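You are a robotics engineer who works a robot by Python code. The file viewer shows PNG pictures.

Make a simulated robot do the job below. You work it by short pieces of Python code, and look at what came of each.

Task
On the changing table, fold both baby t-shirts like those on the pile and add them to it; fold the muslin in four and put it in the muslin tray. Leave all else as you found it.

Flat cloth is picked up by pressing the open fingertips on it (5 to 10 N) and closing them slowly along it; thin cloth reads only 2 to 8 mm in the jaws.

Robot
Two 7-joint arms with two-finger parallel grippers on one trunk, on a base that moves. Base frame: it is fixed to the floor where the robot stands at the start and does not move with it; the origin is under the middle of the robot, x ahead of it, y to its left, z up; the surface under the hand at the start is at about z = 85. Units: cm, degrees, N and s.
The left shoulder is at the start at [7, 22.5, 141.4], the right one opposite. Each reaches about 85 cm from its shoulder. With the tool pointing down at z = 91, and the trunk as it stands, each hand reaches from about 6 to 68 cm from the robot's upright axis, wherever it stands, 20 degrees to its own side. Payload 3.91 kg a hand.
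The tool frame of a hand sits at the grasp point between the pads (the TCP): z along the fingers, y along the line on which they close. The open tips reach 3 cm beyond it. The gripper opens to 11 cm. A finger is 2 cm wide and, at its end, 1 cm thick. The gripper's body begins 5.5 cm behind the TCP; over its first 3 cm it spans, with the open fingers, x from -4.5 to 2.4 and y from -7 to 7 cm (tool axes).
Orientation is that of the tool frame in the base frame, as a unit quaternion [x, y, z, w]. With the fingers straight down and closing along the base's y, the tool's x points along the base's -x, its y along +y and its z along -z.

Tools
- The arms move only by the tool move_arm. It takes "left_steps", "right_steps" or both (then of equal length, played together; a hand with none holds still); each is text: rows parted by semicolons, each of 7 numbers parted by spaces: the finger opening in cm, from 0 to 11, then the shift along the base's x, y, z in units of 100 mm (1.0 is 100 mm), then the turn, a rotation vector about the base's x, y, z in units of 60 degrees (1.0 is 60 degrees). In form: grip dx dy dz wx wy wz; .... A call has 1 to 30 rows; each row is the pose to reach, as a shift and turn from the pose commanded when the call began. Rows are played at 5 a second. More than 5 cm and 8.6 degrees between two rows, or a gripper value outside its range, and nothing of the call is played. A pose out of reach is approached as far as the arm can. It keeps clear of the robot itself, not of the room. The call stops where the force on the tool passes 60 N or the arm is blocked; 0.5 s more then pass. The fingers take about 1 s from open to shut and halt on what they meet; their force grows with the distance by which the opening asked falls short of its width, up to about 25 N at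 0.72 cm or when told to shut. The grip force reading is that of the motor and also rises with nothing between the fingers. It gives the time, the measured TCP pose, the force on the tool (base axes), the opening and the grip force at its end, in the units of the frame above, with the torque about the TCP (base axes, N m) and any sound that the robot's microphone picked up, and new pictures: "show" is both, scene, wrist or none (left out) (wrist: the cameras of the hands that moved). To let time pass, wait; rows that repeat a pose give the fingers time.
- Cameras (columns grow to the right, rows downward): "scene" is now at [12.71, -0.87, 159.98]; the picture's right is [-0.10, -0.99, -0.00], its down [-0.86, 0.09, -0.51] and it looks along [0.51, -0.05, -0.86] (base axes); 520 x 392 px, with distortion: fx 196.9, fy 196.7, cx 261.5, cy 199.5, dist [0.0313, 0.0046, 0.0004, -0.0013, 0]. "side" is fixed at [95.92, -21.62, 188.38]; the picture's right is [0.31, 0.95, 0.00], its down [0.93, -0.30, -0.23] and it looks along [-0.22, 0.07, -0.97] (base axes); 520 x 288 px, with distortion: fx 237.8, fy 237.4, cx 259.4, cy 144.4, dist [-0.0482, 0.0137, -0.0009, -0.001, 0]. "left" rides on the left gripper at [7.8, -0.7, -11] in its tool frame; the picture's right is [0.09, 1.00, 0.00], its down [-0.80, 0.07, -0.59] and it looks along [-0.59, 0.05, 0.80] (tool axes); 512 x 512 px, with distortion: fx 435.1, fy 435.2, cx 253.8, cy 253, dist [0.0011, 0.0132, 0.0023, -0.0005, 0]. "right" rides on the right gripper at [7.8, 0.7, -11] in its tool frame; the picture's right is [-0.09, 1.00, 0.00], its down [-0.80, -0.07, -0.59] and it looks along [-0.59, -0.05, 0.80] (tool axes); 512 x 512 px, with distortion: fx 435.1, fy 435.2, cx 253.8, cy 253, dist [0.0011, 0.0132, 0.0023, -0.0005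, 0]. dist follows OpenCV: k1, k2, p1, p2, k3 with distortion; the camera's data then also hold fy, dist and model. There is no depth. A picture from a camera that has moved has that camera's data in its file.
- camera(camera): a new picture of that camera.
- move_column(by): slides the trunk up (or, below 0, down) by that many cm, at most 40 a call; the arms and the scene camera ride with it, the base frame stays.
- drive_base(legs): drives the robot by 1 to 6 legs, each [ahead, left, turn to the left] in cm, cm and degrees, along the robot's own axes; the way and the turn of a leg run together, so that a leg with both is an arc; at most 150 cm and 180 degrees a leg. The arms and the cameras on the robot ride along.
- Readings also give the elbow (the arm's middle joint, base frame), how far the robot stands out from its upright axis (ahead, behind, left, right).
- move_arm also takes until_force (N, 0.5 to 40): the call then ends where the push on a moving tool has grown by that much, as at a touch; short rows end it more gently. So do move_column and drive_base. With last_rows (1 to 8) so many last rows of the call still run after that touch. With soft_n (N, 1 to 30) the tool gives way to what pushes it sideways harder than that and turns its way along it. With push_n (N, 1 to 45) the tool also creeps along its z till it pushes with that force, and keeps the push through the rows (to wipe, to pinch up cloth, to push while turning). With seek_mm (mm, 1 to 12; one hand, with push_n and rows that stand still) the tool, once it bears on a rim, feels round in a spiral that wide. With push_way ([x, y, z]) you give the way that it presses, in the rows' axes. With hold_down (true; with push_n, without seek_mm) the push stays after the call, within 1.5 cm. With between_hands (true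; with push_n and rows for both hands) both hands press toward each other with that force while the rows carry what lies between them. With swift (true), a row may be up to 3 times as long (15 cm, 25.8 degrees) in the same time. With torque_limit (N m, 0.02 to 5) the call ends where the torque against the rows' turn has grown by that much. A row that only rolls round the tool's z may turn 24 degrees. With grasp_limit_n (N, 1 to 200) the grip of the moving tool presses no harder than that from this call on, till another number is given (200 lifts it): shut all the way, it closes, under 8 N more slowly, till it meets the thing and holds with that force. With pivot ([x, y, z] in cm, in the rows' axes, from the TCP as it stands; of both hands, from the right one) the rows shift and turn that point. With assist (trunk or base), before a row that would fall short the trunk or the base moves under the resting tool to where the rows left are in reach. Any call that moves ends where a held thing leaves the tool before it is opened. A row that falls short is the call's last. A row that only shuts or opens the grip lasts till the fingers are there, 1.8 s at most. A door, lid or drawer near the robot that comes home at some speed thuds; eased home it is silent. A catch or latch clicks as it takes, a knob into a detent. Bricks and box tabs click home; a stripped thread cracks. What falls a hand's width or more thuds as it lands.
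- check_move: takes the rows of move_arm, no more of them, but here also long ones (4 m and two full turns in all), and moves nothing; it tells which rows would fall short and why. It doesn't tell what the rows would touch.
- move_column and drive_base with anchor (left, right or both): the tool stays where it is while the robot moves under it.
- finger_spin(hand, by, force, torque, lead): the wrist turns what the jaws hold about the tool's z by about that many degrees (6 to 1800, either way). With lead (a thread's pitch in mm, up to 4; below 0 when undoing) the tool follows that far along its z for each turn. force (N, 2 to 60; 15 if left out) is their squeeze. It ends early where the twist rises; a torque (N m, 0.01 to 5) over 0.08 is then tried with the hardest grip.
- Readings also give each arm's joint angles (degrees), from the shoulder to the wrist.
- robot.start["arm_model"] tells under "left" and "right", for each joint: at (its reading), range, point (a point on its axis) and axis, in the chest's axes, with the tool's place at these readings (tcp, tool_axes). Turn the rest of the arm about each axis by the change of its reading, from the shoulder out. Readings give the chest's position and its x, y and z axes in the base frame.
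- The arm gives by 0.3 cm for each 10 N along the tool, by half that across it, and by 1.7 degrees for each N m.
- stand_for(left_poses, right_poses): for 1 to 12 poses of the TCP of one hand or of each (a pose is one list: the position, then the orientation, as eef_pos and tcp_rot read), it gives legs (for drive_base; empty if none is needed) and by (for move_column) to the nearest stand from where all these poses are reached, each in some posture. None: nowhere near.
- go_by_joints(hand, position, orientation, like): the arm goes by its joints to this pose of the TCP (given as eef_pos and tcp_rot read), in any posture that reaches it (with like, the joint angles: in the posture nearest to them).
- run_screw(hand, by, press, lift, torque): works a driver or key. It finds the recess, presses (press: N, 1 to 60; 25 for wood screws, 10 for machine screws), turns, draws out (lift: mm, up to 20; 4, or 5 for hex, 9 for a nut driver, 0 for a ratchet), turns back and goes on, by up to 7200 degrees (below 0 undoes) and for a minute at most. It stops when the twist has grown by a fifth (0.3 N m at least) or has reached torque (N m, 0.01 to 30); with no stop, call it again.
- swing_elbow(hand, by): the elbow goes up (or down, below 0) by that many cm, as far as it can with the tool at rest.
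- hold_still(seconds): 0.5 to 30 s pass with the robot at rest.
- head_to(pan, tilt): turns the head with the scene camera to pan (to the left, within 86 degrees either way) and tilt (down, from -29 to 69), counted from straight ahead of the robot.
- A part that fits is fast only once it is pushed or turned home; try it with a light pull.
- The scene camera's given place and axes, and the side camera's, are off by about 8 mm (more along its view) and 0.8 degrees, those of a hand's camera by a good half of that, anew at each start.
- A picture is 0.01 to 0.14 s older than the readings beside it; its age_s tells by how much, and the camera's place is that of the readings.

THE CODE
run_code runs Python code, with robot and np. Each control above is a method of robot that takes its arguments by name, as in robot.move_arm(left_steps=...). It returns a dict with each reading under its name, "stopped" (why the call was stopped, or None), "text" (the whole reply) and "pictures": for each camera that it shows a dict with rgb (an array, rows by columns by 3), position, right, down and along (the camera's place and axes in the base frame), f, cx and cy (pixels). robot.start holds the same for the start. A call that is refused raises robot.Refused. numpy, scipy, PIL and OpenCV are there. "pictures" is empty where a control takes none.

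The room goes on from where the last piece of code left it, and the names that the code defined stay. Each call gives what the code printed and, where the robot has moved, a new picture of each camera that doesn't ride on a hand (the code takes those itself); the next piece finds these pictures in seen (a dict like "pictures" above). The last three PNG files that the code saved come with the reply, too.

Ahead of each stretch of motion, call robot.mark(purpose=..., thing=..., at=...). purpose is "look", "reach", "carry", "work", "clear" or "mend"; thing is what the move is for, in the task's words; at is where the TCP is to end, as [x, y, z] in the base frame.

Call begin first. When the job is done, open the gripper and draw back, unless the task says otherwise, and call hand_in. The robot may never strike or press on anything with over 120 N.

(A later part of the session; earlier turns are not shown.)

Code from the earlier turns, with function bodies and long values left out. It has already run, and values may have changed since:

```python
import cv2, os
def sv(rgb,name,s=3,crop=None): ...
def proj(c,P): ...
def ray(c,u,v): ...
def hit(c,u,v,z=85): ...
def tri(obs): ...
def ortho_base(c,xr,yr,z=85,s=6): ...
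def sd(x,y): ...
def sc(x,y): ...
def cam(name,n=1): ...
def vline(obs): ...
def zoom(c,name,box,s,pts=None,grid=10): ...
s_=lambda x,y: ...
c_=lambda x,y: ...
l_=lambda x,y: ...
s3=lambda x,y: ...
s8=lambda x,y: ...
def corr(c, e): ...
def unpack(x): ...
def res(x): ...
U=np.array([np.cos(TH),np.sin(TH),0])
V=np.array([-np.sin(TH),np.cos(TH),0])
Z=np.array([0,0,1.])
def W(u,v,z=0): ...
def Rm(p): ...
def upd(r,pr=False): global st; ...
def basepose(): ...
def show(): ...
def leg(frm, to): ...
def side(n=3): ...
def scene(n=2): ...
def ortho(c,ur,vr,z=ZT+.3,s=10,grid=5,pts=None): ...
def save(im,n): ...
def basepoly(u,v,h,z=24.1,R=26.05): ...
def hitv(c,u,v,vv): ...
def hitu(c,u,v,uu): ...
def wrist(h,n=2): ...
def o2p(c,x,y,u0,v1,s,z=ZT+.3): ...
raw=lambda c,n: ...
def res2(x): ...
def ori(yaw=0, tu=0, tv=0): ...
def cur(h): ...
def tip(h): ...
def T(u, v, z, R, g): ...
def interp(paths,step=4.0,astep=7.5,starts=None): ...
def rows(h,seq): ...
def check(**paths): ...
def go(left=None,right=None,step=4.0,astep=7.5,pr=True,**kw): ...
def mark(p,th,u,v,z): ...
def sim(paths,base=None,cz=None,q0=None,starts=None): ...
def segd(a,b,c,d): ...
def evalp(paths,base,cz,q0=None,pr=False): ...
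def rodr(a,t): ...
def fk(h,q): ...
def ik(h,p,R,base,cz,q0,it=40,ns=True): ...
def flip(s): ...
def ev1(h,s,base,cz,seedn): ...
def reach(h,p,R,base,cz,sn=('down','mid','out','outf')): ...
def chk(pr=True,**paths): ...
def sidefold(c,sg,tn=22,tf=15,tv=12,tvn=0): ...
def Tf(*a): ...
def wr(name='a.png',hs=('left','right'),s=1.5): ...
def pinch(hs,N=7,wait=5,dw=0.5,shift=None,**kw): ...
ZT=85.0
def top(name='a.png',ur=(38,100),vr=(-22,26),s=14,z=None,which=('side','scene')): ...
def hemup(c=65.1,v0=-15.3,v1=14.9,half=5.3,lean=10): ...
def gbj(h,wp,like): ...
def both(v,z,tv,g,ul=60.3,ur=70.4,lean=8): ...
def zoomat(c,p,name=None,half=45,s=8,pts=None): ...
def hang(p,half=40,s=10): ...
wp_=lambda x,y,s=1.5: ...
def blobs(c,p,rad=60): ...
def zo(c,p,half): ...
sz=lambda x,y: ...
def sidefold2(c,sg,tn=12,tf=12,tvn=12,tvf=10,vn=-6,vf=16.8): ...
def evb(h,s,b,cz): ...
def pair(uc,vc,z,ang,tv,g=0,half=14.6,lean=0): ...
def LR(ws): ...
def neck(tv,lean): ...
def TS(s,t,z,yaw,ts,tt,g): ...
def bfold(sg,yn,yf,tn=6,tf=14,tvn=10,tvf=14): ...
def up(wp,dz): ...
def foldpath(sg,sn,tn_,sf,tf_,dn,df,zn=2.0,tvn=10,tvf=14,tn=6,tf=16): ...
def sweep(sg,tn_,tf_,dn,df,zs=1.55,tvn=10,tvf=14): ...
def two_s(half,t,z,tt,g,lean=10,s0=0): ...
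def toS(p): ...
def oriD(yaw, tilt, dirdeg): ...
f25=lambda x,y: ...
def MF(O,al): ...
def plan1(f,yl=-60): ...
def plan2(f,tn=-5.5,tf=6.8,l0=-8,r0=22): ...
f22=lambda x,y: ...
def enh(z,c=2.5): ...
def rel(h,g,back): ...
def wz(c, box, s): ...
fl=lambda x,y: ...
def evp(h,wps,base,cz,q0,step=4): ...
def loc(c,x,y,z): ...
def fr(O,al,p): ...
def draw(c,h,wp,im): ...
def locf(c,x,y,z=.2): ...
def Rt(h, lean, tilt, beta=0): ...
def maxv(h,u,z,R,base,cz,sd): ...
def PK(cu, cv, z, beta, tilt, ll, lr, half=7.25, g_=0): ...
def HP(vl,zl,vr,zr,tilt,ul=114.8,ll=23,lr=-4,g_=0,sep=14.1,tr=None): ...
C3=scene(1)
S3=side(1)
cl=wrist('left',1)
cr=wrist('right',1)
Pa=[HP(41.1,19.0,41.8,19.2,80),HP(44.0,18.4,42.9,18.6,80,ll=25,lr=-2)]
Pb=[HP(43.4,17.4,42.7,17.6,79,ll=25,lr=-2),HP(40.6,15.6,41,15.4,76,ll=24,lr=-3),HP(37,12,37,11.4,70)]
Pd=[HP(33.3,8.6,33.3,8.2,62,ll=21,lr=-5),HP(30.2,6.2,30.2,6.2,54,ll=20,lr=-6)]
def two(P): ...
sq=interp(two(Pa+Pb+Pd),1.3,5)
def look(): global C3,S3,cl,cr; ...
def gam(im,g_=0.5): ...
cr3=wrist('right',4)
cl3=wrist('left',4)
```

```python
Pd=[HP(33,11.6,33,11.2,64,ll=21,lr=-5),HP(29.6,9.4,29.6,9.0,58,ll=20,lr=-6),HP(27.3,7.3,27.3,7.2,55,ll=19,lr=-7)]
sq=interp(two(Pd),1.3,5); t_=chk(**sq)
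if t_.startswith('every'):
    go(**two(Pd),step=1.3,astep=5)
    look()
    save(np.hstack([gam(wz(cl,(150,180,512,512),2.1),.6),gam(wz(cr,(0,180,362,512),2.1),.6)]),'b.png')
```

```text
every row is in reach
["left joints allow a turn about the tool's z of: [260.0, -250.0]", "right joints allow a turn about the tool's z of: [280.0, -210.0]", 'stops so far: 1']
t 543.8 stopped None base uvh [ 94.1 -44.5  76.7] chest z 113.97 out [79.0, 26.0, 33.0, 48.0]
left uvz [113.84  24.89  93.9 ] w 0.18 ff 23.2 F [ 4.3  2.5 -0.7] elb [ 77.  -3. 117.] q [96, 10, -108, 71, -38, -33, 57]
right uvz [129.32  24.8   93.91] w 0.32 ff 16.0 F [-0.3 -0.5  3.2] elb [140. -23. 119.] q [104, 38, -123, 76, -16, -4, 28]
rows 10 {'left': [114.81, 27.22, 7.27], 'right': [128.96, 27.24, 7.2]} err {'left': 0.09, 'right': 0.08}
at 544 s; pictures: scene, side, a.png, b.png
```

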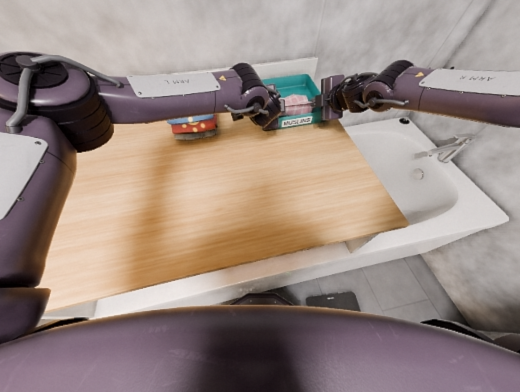

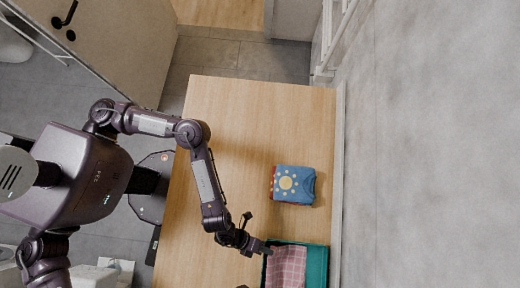

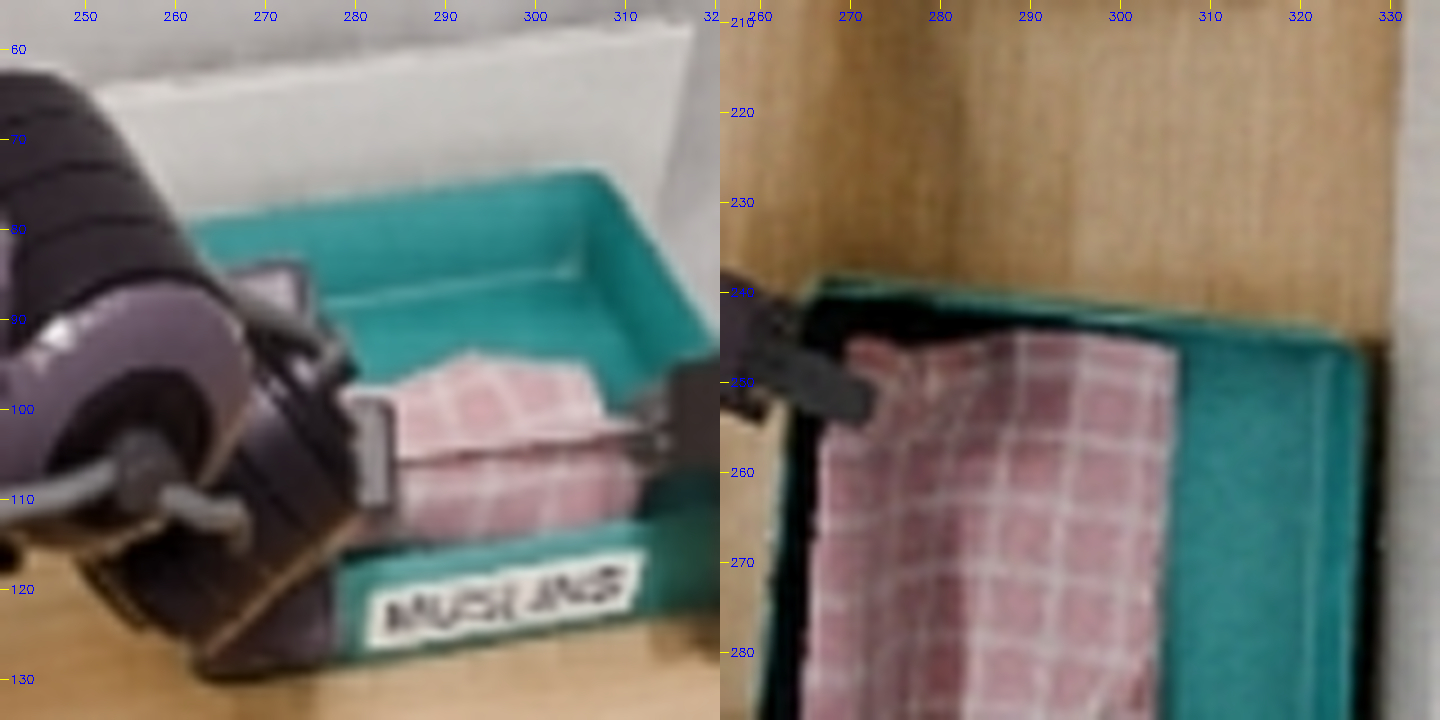

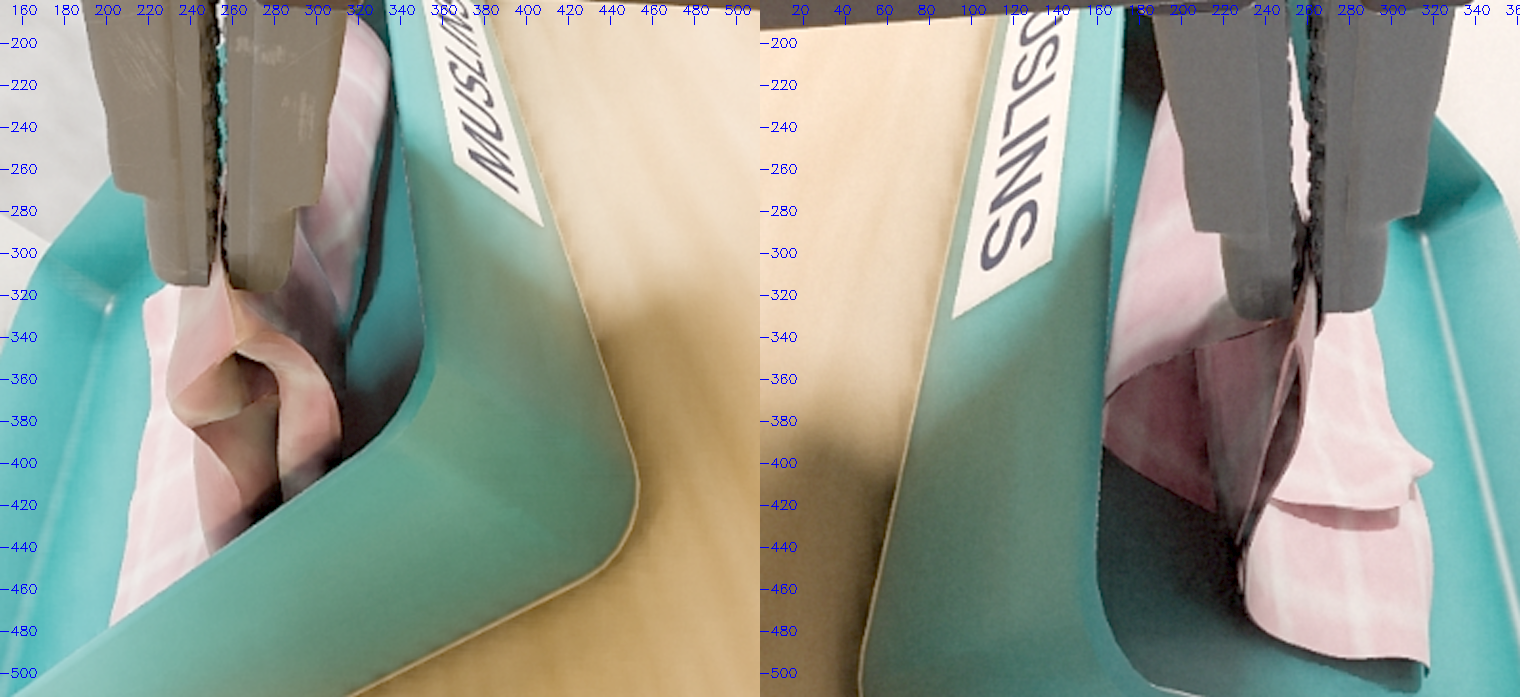

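```python
cr3=wrist('right',4); cl3=wrist('left',4)
def sideview(c,u,vr=(22,50),zr=(-1,11),s=40):
    vs=np.arange(vr[0],vr[1],1/s); zs=np.arange(zr[1],zr[0],-1/s); Vv,Zz=np.meshgrid(vs,zs)
    Pw=u*U+Vv[...,None]*V+(ZT+Zz[...,None])*Z; uv=proj(c,Pw).astype(np.float32)
    im=gam(cv2.remap(c['rgb'],uv[...,0],uv[...,1],cv2.INTER_CUBIC),.6)
    for x in range(vr[0],vr[1],2): cv2.putText(im,str(x),(int((x-vr[0])*s),12),0,.45,(0,0,255),1); cv2.line(im,(int((x-vr[0])*s),14),(int((x-vr[0])*s),22),(0,0,255),1)
    for z in range(0,zr[1],2): cv2.putText(im,str(z),(0,int((zr[1]-z)*s)),0,.45,(0,0,255),1)
    cv2.line(im,(0,int((zr[1]-.3)*s)),(im.shape[1],int((zr[1]-.3)*s)),(255,255,0),1)
    return im
save(np.vstack([sideview(cr3,129.3),sideview(cr3,131.4)]),'a.png')
save(np.hstack([gam(wz(cl3,(190,280,360,512),4),.5),gam(wz(cr3,(150,280,340,512),4),.5)]),'b.png')
save(gam(ortho(side(3),(106,132),(22,52),z=ZT+1,s=30),.6),'c.png')
```

```text
at 544 s; pictures: a.png, b.png, c.png
```

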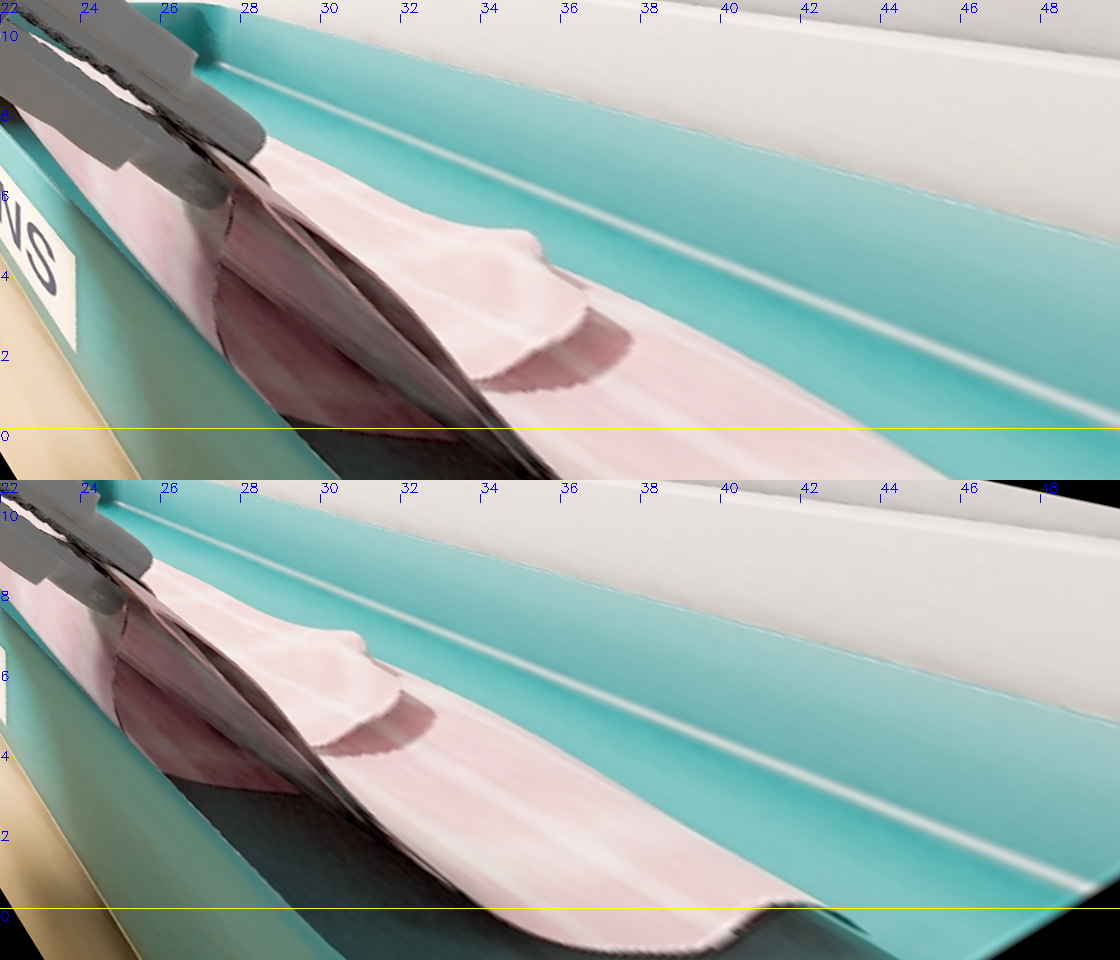

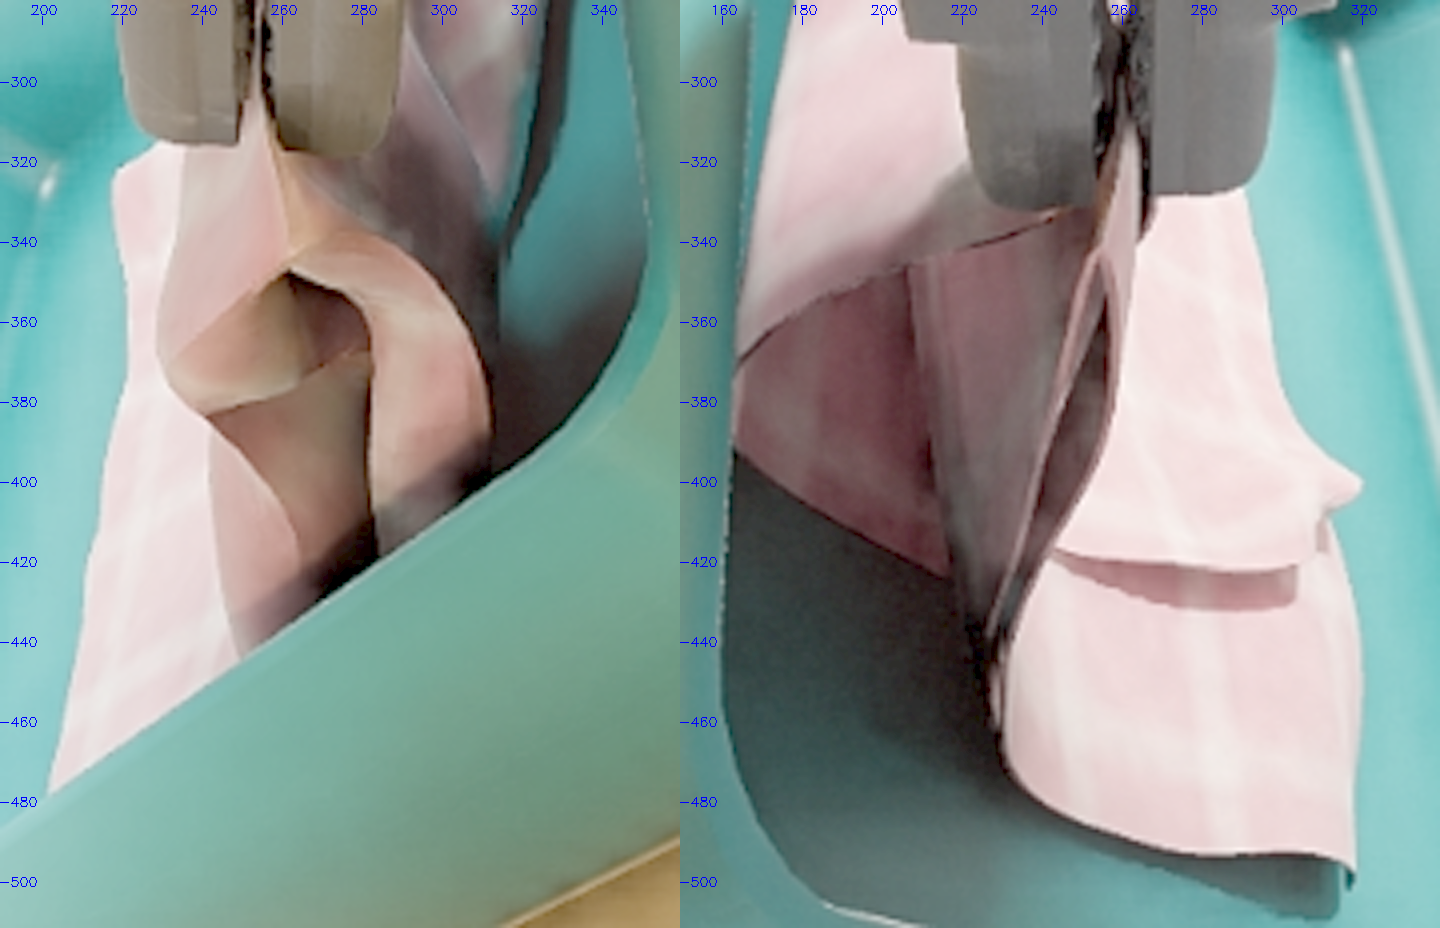

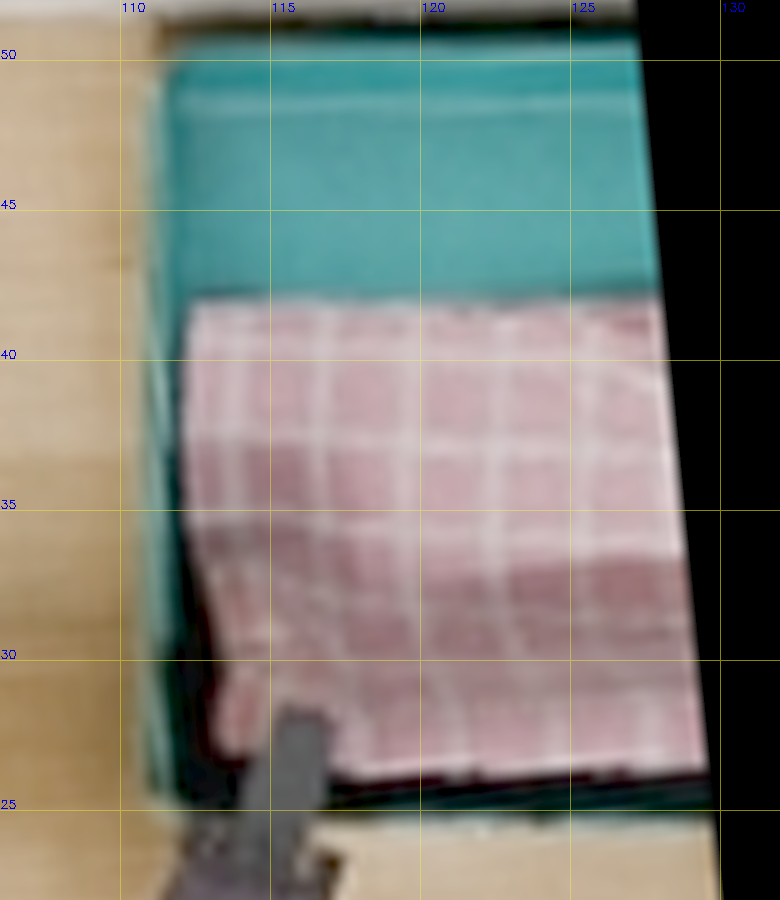

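```python
Pu=[HP(31,12,31,11.6,62,ll=21,lr=-5),HP(36.5,17,36.5,16.5,72),HP(41,19.2,41,19,79),HP(44.0,18.6,43.0,18.4,80,ll=25,lr=-2)]
sq=interp(two(Pu),1.8,5); t_=chk(**sq)
if t_.startswith('every'):
    mark('mend','muslin (even its layers in the tray)',121.8,43.5,18.5)
    go(**two(Pu),step=[2,2,1.8,1.0],astep=5)
```

```text
every row is in reach
["left joints allow a turn about the tool's z of: [230.0, -270.0]", "right joints allow a turn about the tool's z of: [360.0, -220.0]", 'stops so far: 1']
t 547.9 stopped None base uvh [ 94.1 -44.5  76.7] chest z 114.05 out [94.0, 26.0, 29.0, 33.0]
left uvz [113.4   41.43 104.16] w 0.18 ff 24.0 F [4.8 1.2 1.2] elb [ 83.  -4. 114.] q [92, -2, -120, 28, -4, -13, 35]
right uvz [128.85  40.42 103.82] w 0.32 ff 15.6 F [-1.2 -3.9  1.2] elb [127. -15. 113.] q [90, 9, -116, 25, 1, 0, 24]
rows 14 {'left': [114.73, 44.08, 18.69], 'right': [128.81, 43.37, 18.29]} err {'left': 0.14, 'right': 0.39}
at 548 s; pictures: scene, side
```

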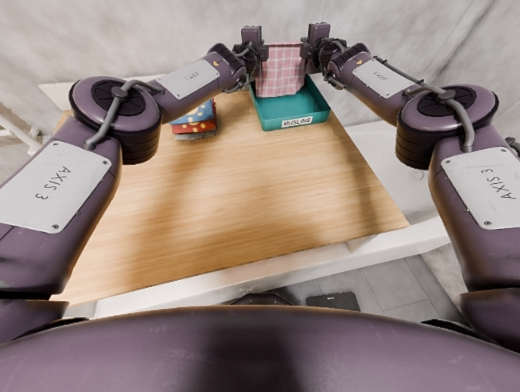

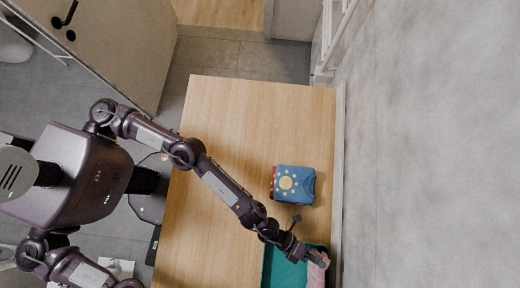

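```python
look(); print(tip('left'),tip('right'))
cc=np.array([121,42,ZT+8]); save(np.hstack([gam(zoomat(C3,cc,half=36,s=10),.7),gam(zoomat(S3,cc,half=36,s=10),.7)]),'a.png')
```

```text
[114.72695677  44.0823317  103.68712813] [128.80798737  43.37483609 103.29264809]
at 549 s; pictures: b.png, a.png
```

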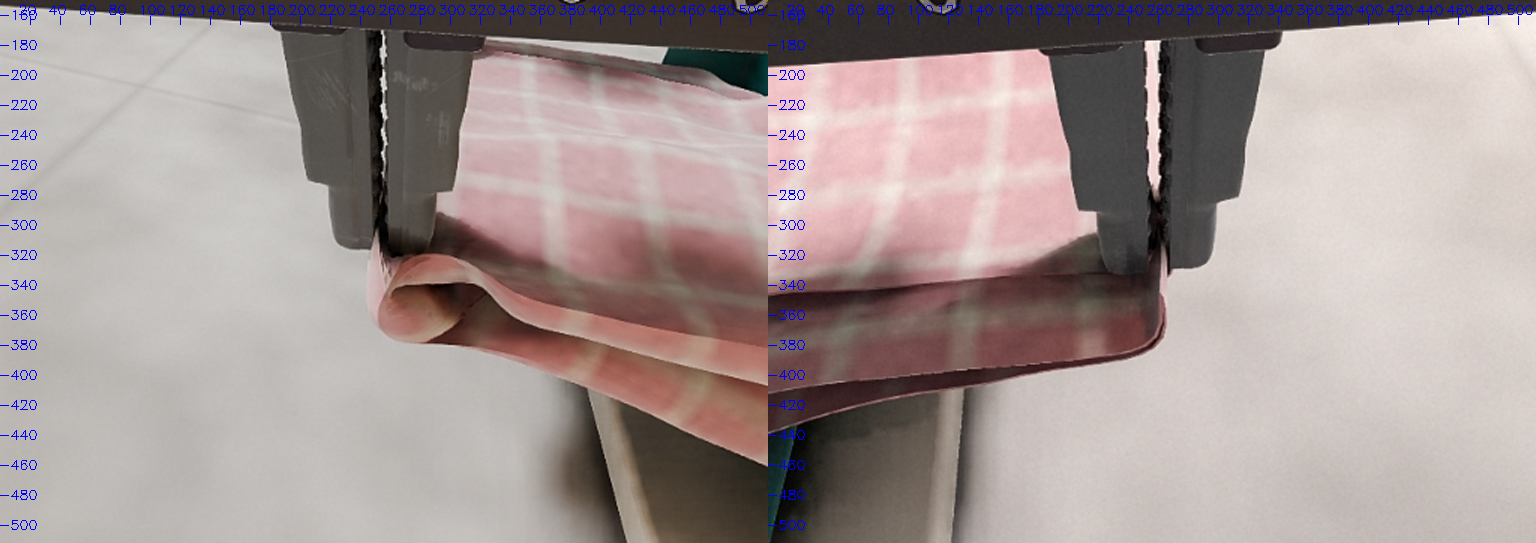

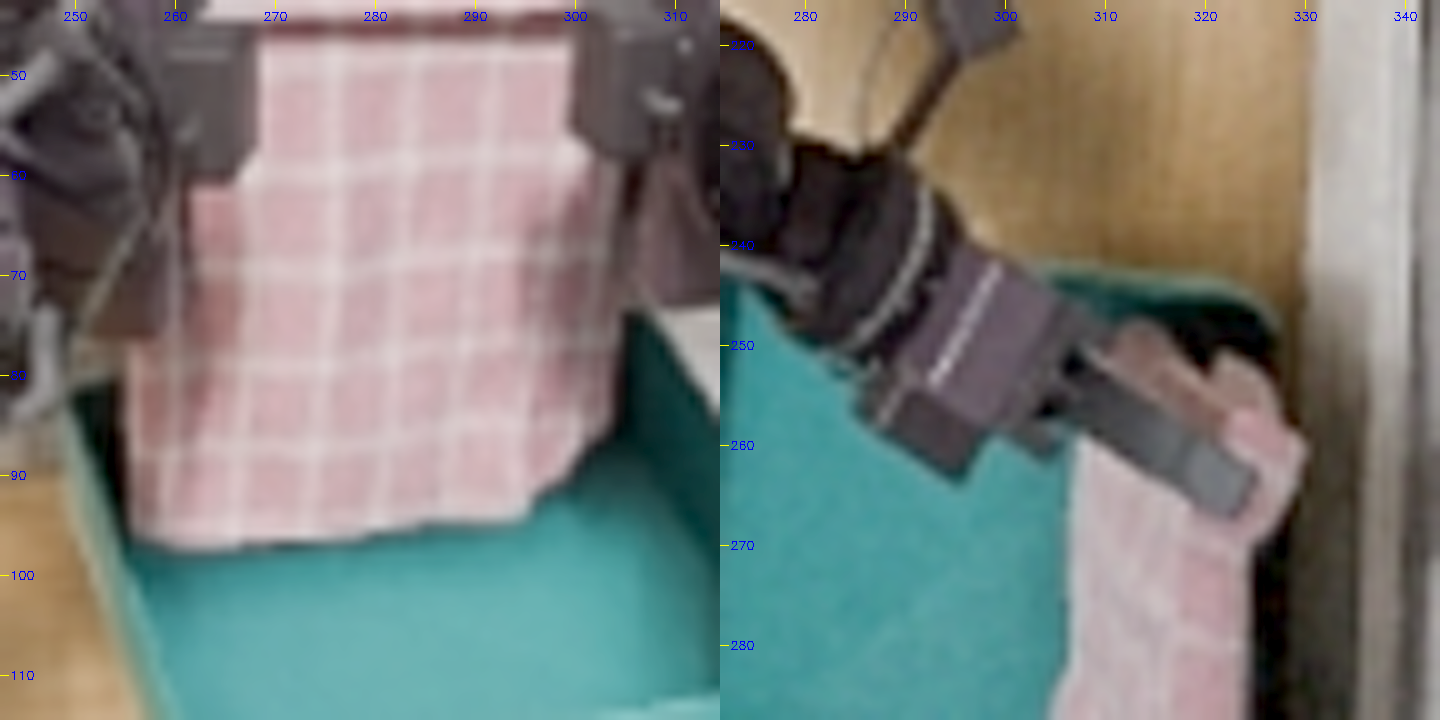

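```python
for a,b_ in (((256,96.3),(314,247.3)),((263,98),(307.3,259)),((273,97),(306.5,270)),((282,95.8),(306.3,279)),((288,94.8),(304.8,286.5))):
    p,e=tri([(C3,*a),(S3,*b_)]); print((Rm(p)-[0,0,ZT]).round(1),np.round(e,2))
for z in (.5,1,1.5): print(z,(Rm(hit(C3,294.5,94.3,ZT+z))).round(1))
```

```text
[112.6  45.    0.9] [0.08 0.08]
[116.1  42.6   1.4] [1.06 1.06]
[120.2  42.6   1.2] [1.08 1.08]
[123.9  42.8   1.1] [0.86 0.86]
[126.4  42.4   1.4] [1.02 1.02]
0.5 [128.6  43.4  85.5]
1 [128.2  42.6  86. ]
1.5 [127.9  41.8  86.5]
at 549 s; pictures: none, as the robot has not moved
```

```python
Pd=[HP(43.4,17.6,42.7,17.4,79,ll=25,lr=-2),HP(40.5,16.8,40.3,16.6,77,ll=24,lr=-3),HP(37,15.6,37,15.1,73),HP(33,12.9,33,12.4,66,ll=21,lr=-5),HP(29.8,9.8,29.8,9.5,60,ll=20,lr=-6),HP(28,7.3,28,7.2,55,ll=19,lr=-7)]
sq=interp(two(Pd),1.3,5); t_=chk(**sq)
if t_.startswith('every'):
    mark('carry','muslin (lay it in the muslin tray)',121.8,30.5,4.8)
    go(**two(Pd),step=1.3,astep=5)
    cr3=wrist('right',3); cl3=wrist('left',3)
    save(np.vstack([sideview(cr3,129.3),sideview(cr3,131.4)]),'a.png')
    save(np.hstack([gam(wz(cl3,(190,280,360,512),4),.5),gam(wz(cr3,(150,280,340,512),4),.5)]),'b.png')
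    save(gam(ortho(side(3),(106,132),(22,52),z=ZT+1,s=30),.6),'c.png')
```

```text
every row is in reach
["left joints allow a turn about the tool's z of: [260.0, -250.0]", "right joints allow a turn about the tool's z of: [280.0, -210.0]", 'stops so far: 1']
t 552.7 stopped None base uvh [ 94.1 -44.5  76.7] chest z 113.94 out [79.0, 26.0, 33.0, 47.0]
left uvz [113.7   25.46  93.93] w 0.18 ff 24.4 F [3.7 1.1 1.6] elb [ 77.  -3. 116.] q [96, 10, -108, 70, -37, -33, 56]
right uvz [129.25  25.17  93.92] w 0.32 ff 15.7 F [-1.  -0.5  2.9] elb [140. -23. 119.] q [103, 37, -122, 75, -16, -4, 28]
rows 18 {'left': [114.69, 27.78, 7.3], 'right': [128.88, 27.62, 7.22]} err {'left': 0.25, 'right': 0.39}
at 553 s; pictures: scene, side, a.png, b.png, c.png
```

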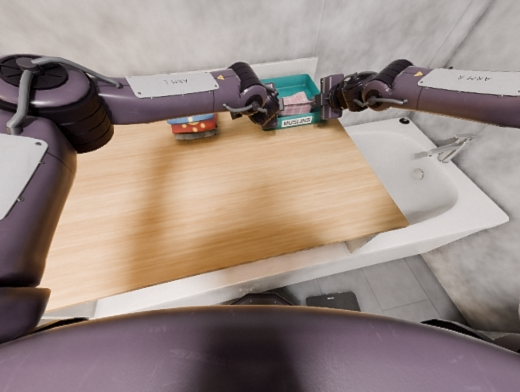

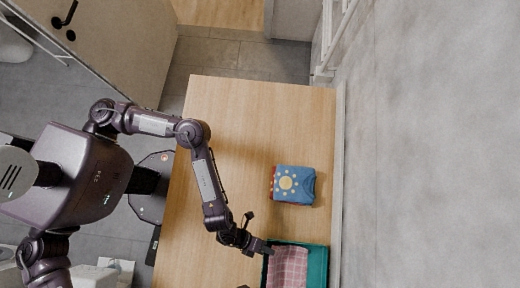

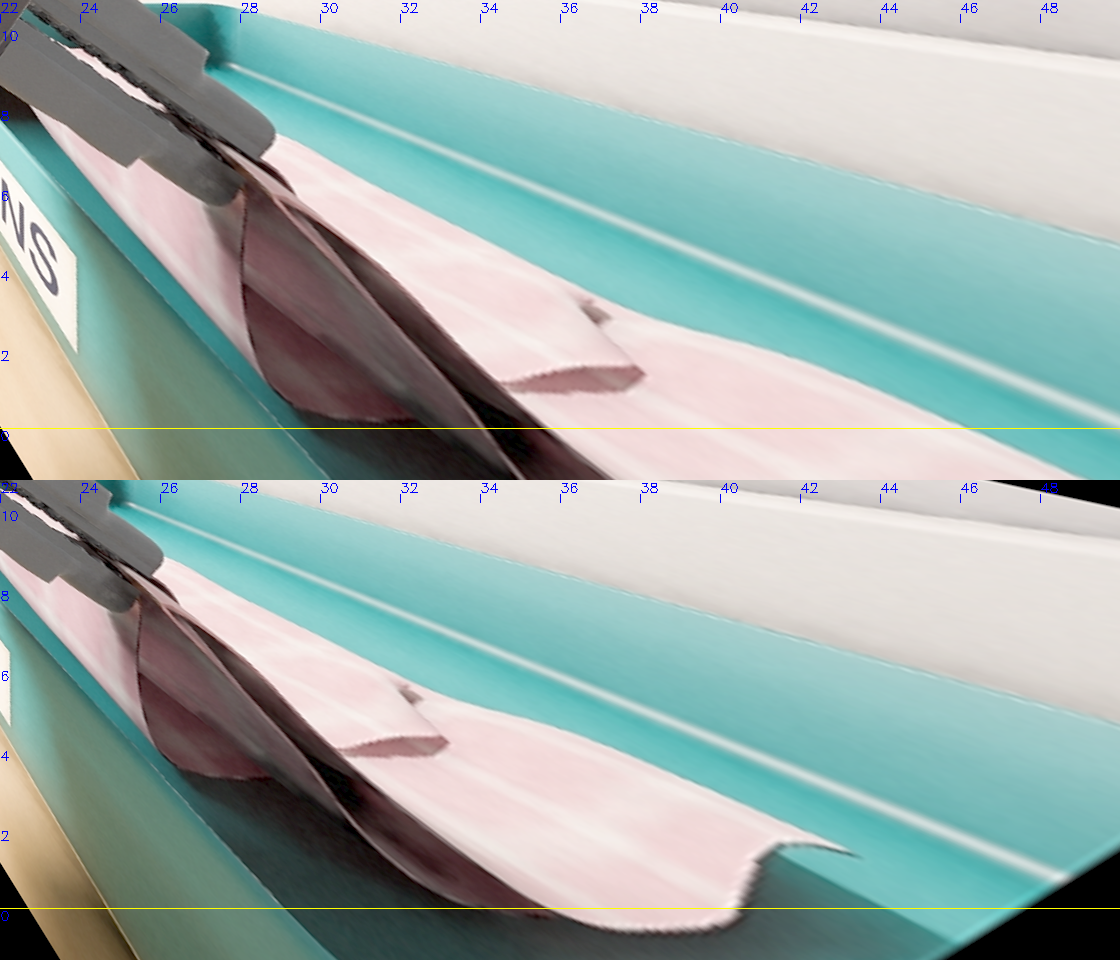

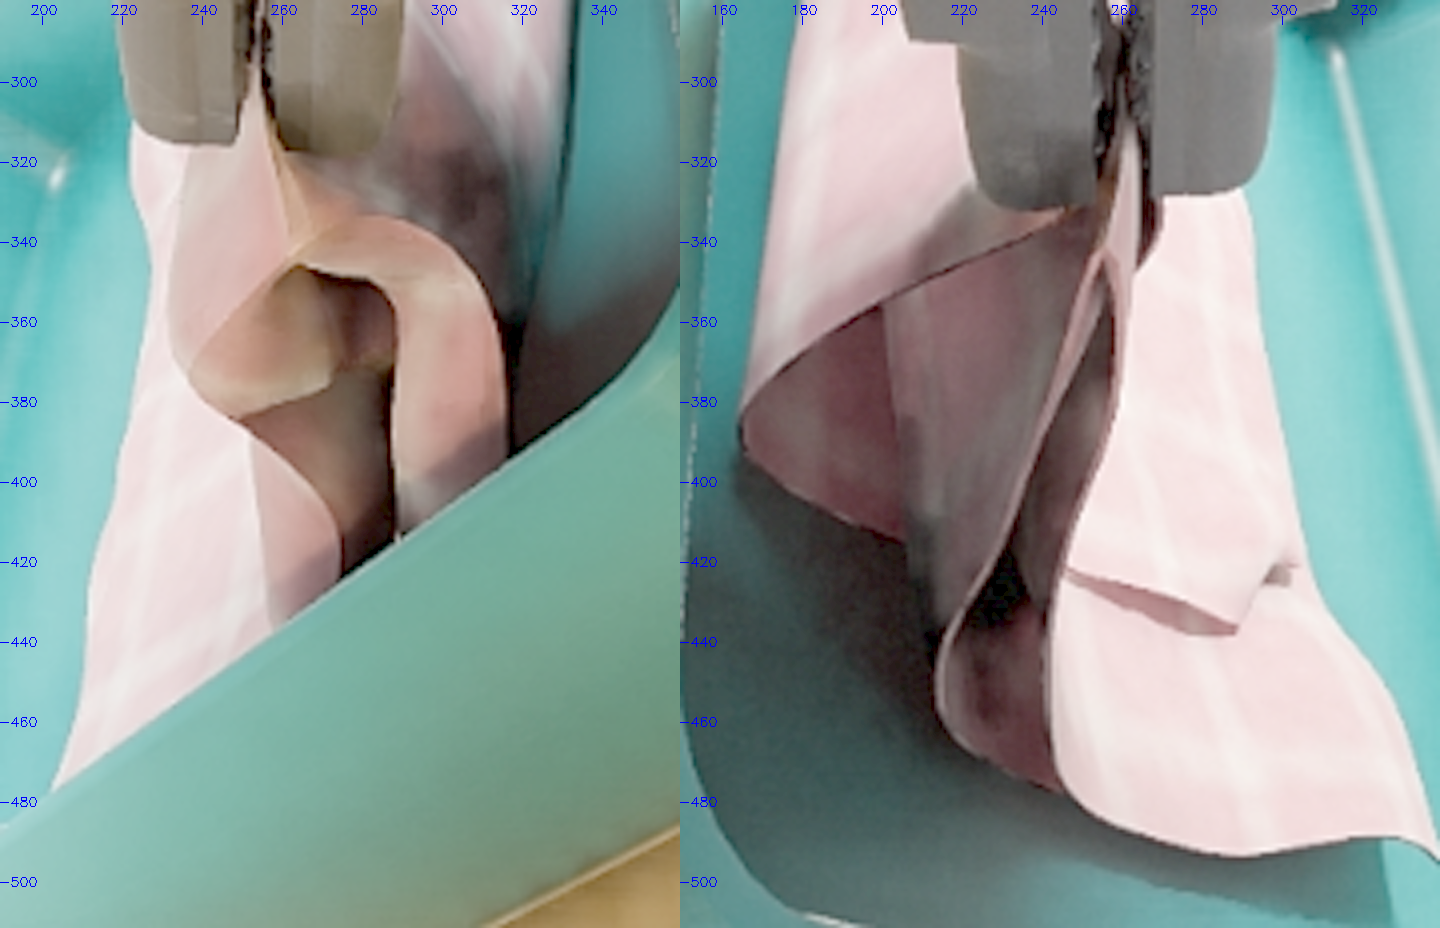

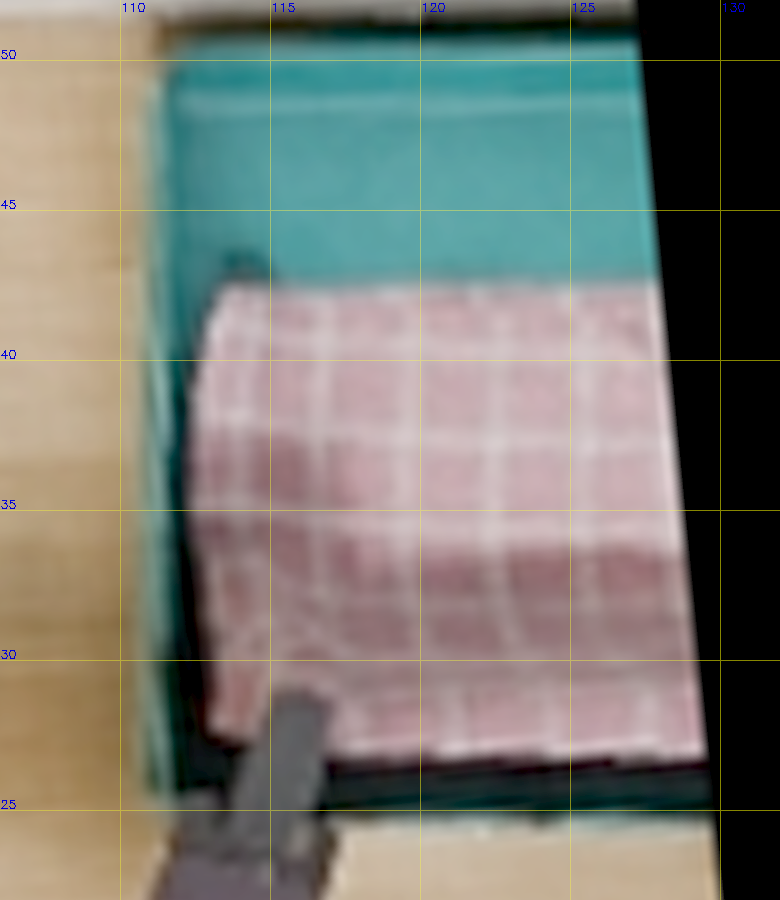

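```python
Pf=[HP(29.3,5.4,29.3,5.4,53,ll=19,lr=-7),HP(30.6,4.0,30.6,3.9,49,ll=19,lr=-7)]
sq=interp(two(Pf),0.8,3); t_=chk(**sq)
if t_.startswith('every'):
    go(**two(Pf),step=0.8,astep=3)
    cr3=wrist('right',3); cl3=wrist('left',3)
    save(np.hstack([gam(wz(cl3,(150,200,420,512),2.8),.6),gam(wz(cr3,(100,200,370,512),2.8),.6)]),'b.png')
    save(gam(ortho(side(3),(106,132),(22,52),z=ZT+1,s=30),.6),'c.png')
```

```text
every row is in reach
["left joints allow a turn about the tool's z of: [260.0, -240.0]", "right joints allow a turn about the tool's z of: [300.0, -220.0]", 'stops so far: 1']
t 554.6 stopped None base uvh [ 94.1 -44.5  76.7] chest z 113.94 out [82.0, 26.0, 31.0, 43.0]
left uvz [113.81  28.49  90.87] w 0.18 ff 23.5 F [3.8 2.4 2.9] elb [ 79.  -3. 114.] q [92, 6, -107, 57, -36, -23, 52]
right uvz [129.3   28.39  90.88] w 0.32 ff 15.8 F [-0.9 -2.4  4. ] elb [136. -19. 117.] q [98, 28, -122, 59, -21, 5, 28]
rows 7 {'left': [114.8, 30.63, 4.01], 'right': [128.94, 30.64, 3.92]} err {'left': 0.04, 'right': 0.06}
at 555 s; pictures: scene, side, b.png, c.png
```

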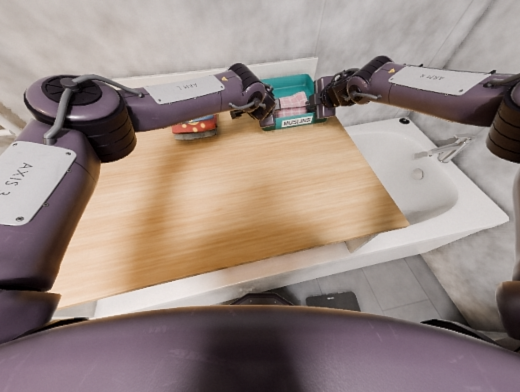

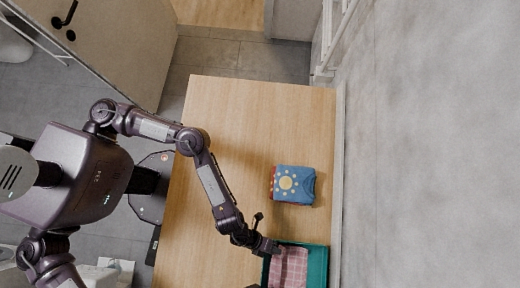

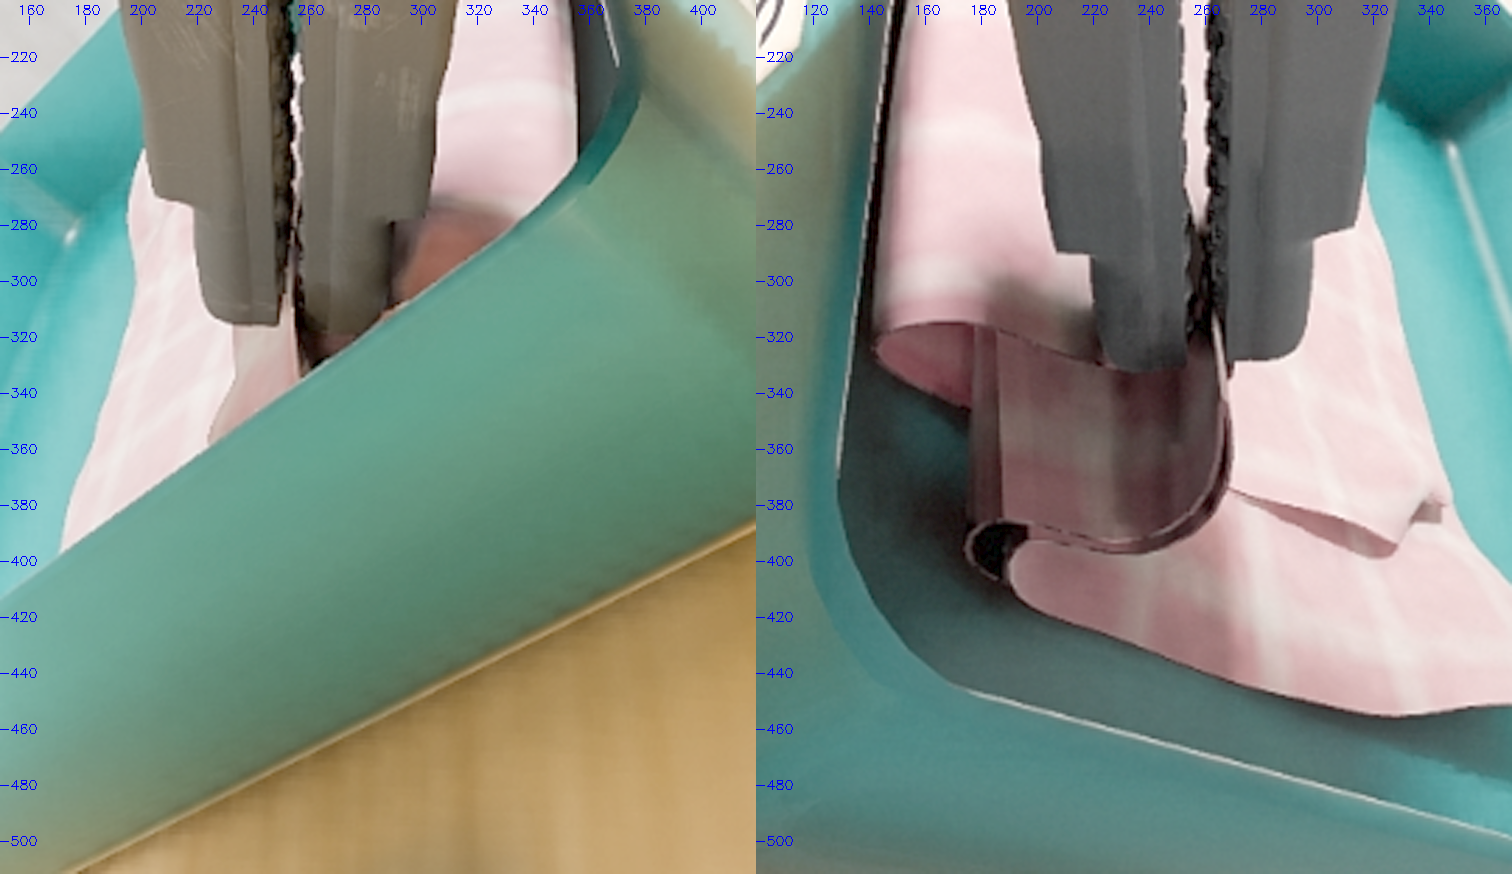

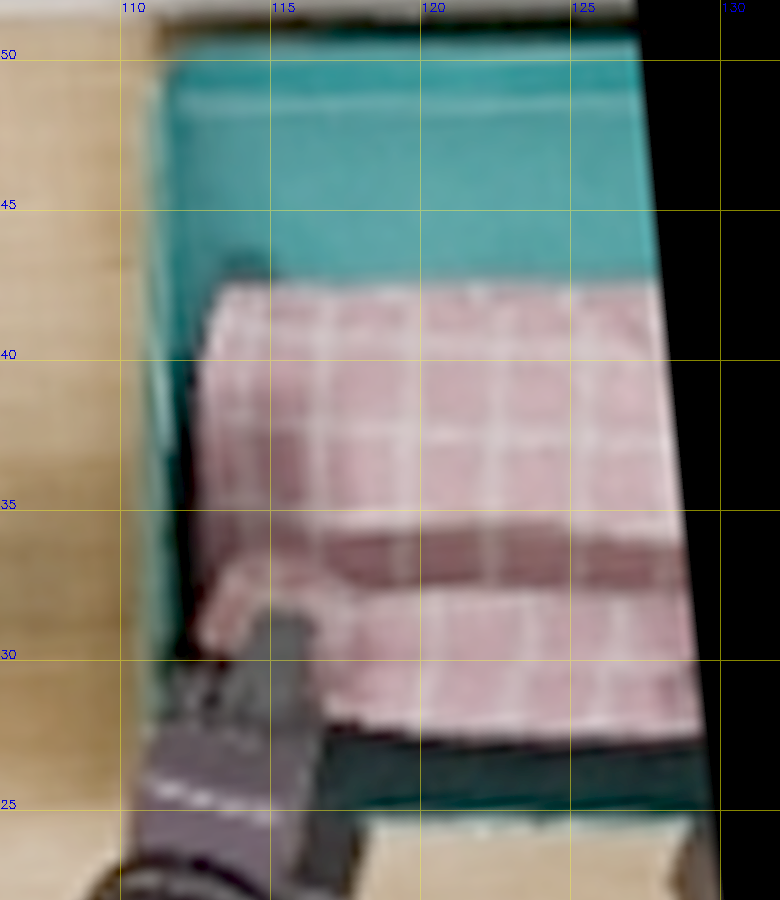

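```python
Pg=[HP(29.3,4.7,29.3,4.7,50,ll=19,lr=-7),HP(28.3,5.1,28.3,5.1,51,ll=19,lr=-7)]
sq=interp(two(Pg),0.8,3); t_=chk(**sq)
if t_.startswith('every'):
    go(**two(Pg),step=0.8,astep=3)
    cr3=wrist('right',3); cl3=wrist('left',3)
    save(np.hstack([gam(wz(cl3,(150,200,420,512),2.8),.6),gam(wz(cr3,(100,200,370,512),2.8),.6)]),'b.png')
    save(gam(ortho(side(3),(106,132),(22,52),z=ZT+1,s=30),.6),'c.png')
```

```text
every row is in reach
["left joints allow a turn about the tool's z of: [260.0, -240.0]", "right joints allow a turn about the tool's z of: [290.0, -210.0]", 'stops so far: 1']
t 556.2 stopped None base uvh [ 94.1 -44.5  76.7] chest z 113.83 out [80.0, 26.0, 32.0, 46.0]
left uvz [113.79  26.1   91.93] w 0.18 ff 23.9 F [ 2.3 -0.5  0. ] elb [ 78.  -3. 116.] q [95, 8, -108, 66, -38, -28, 56]
right uvz [129.27  25.98  91.97] w 0.32 ff 15.9 F [-1.8 -1.8  2. ] elb [138. -21. 118.] q [102, 33, -123, 70, -19, 0, 29]
rows 4 {'left': [114.75, 28.31, 5.15], 'right': [128.9, 28.3, 5.09]} err {'left': 0.06, 'right': 0.01}
at 556 s; pictures: scene, side, b.png, c.png
```

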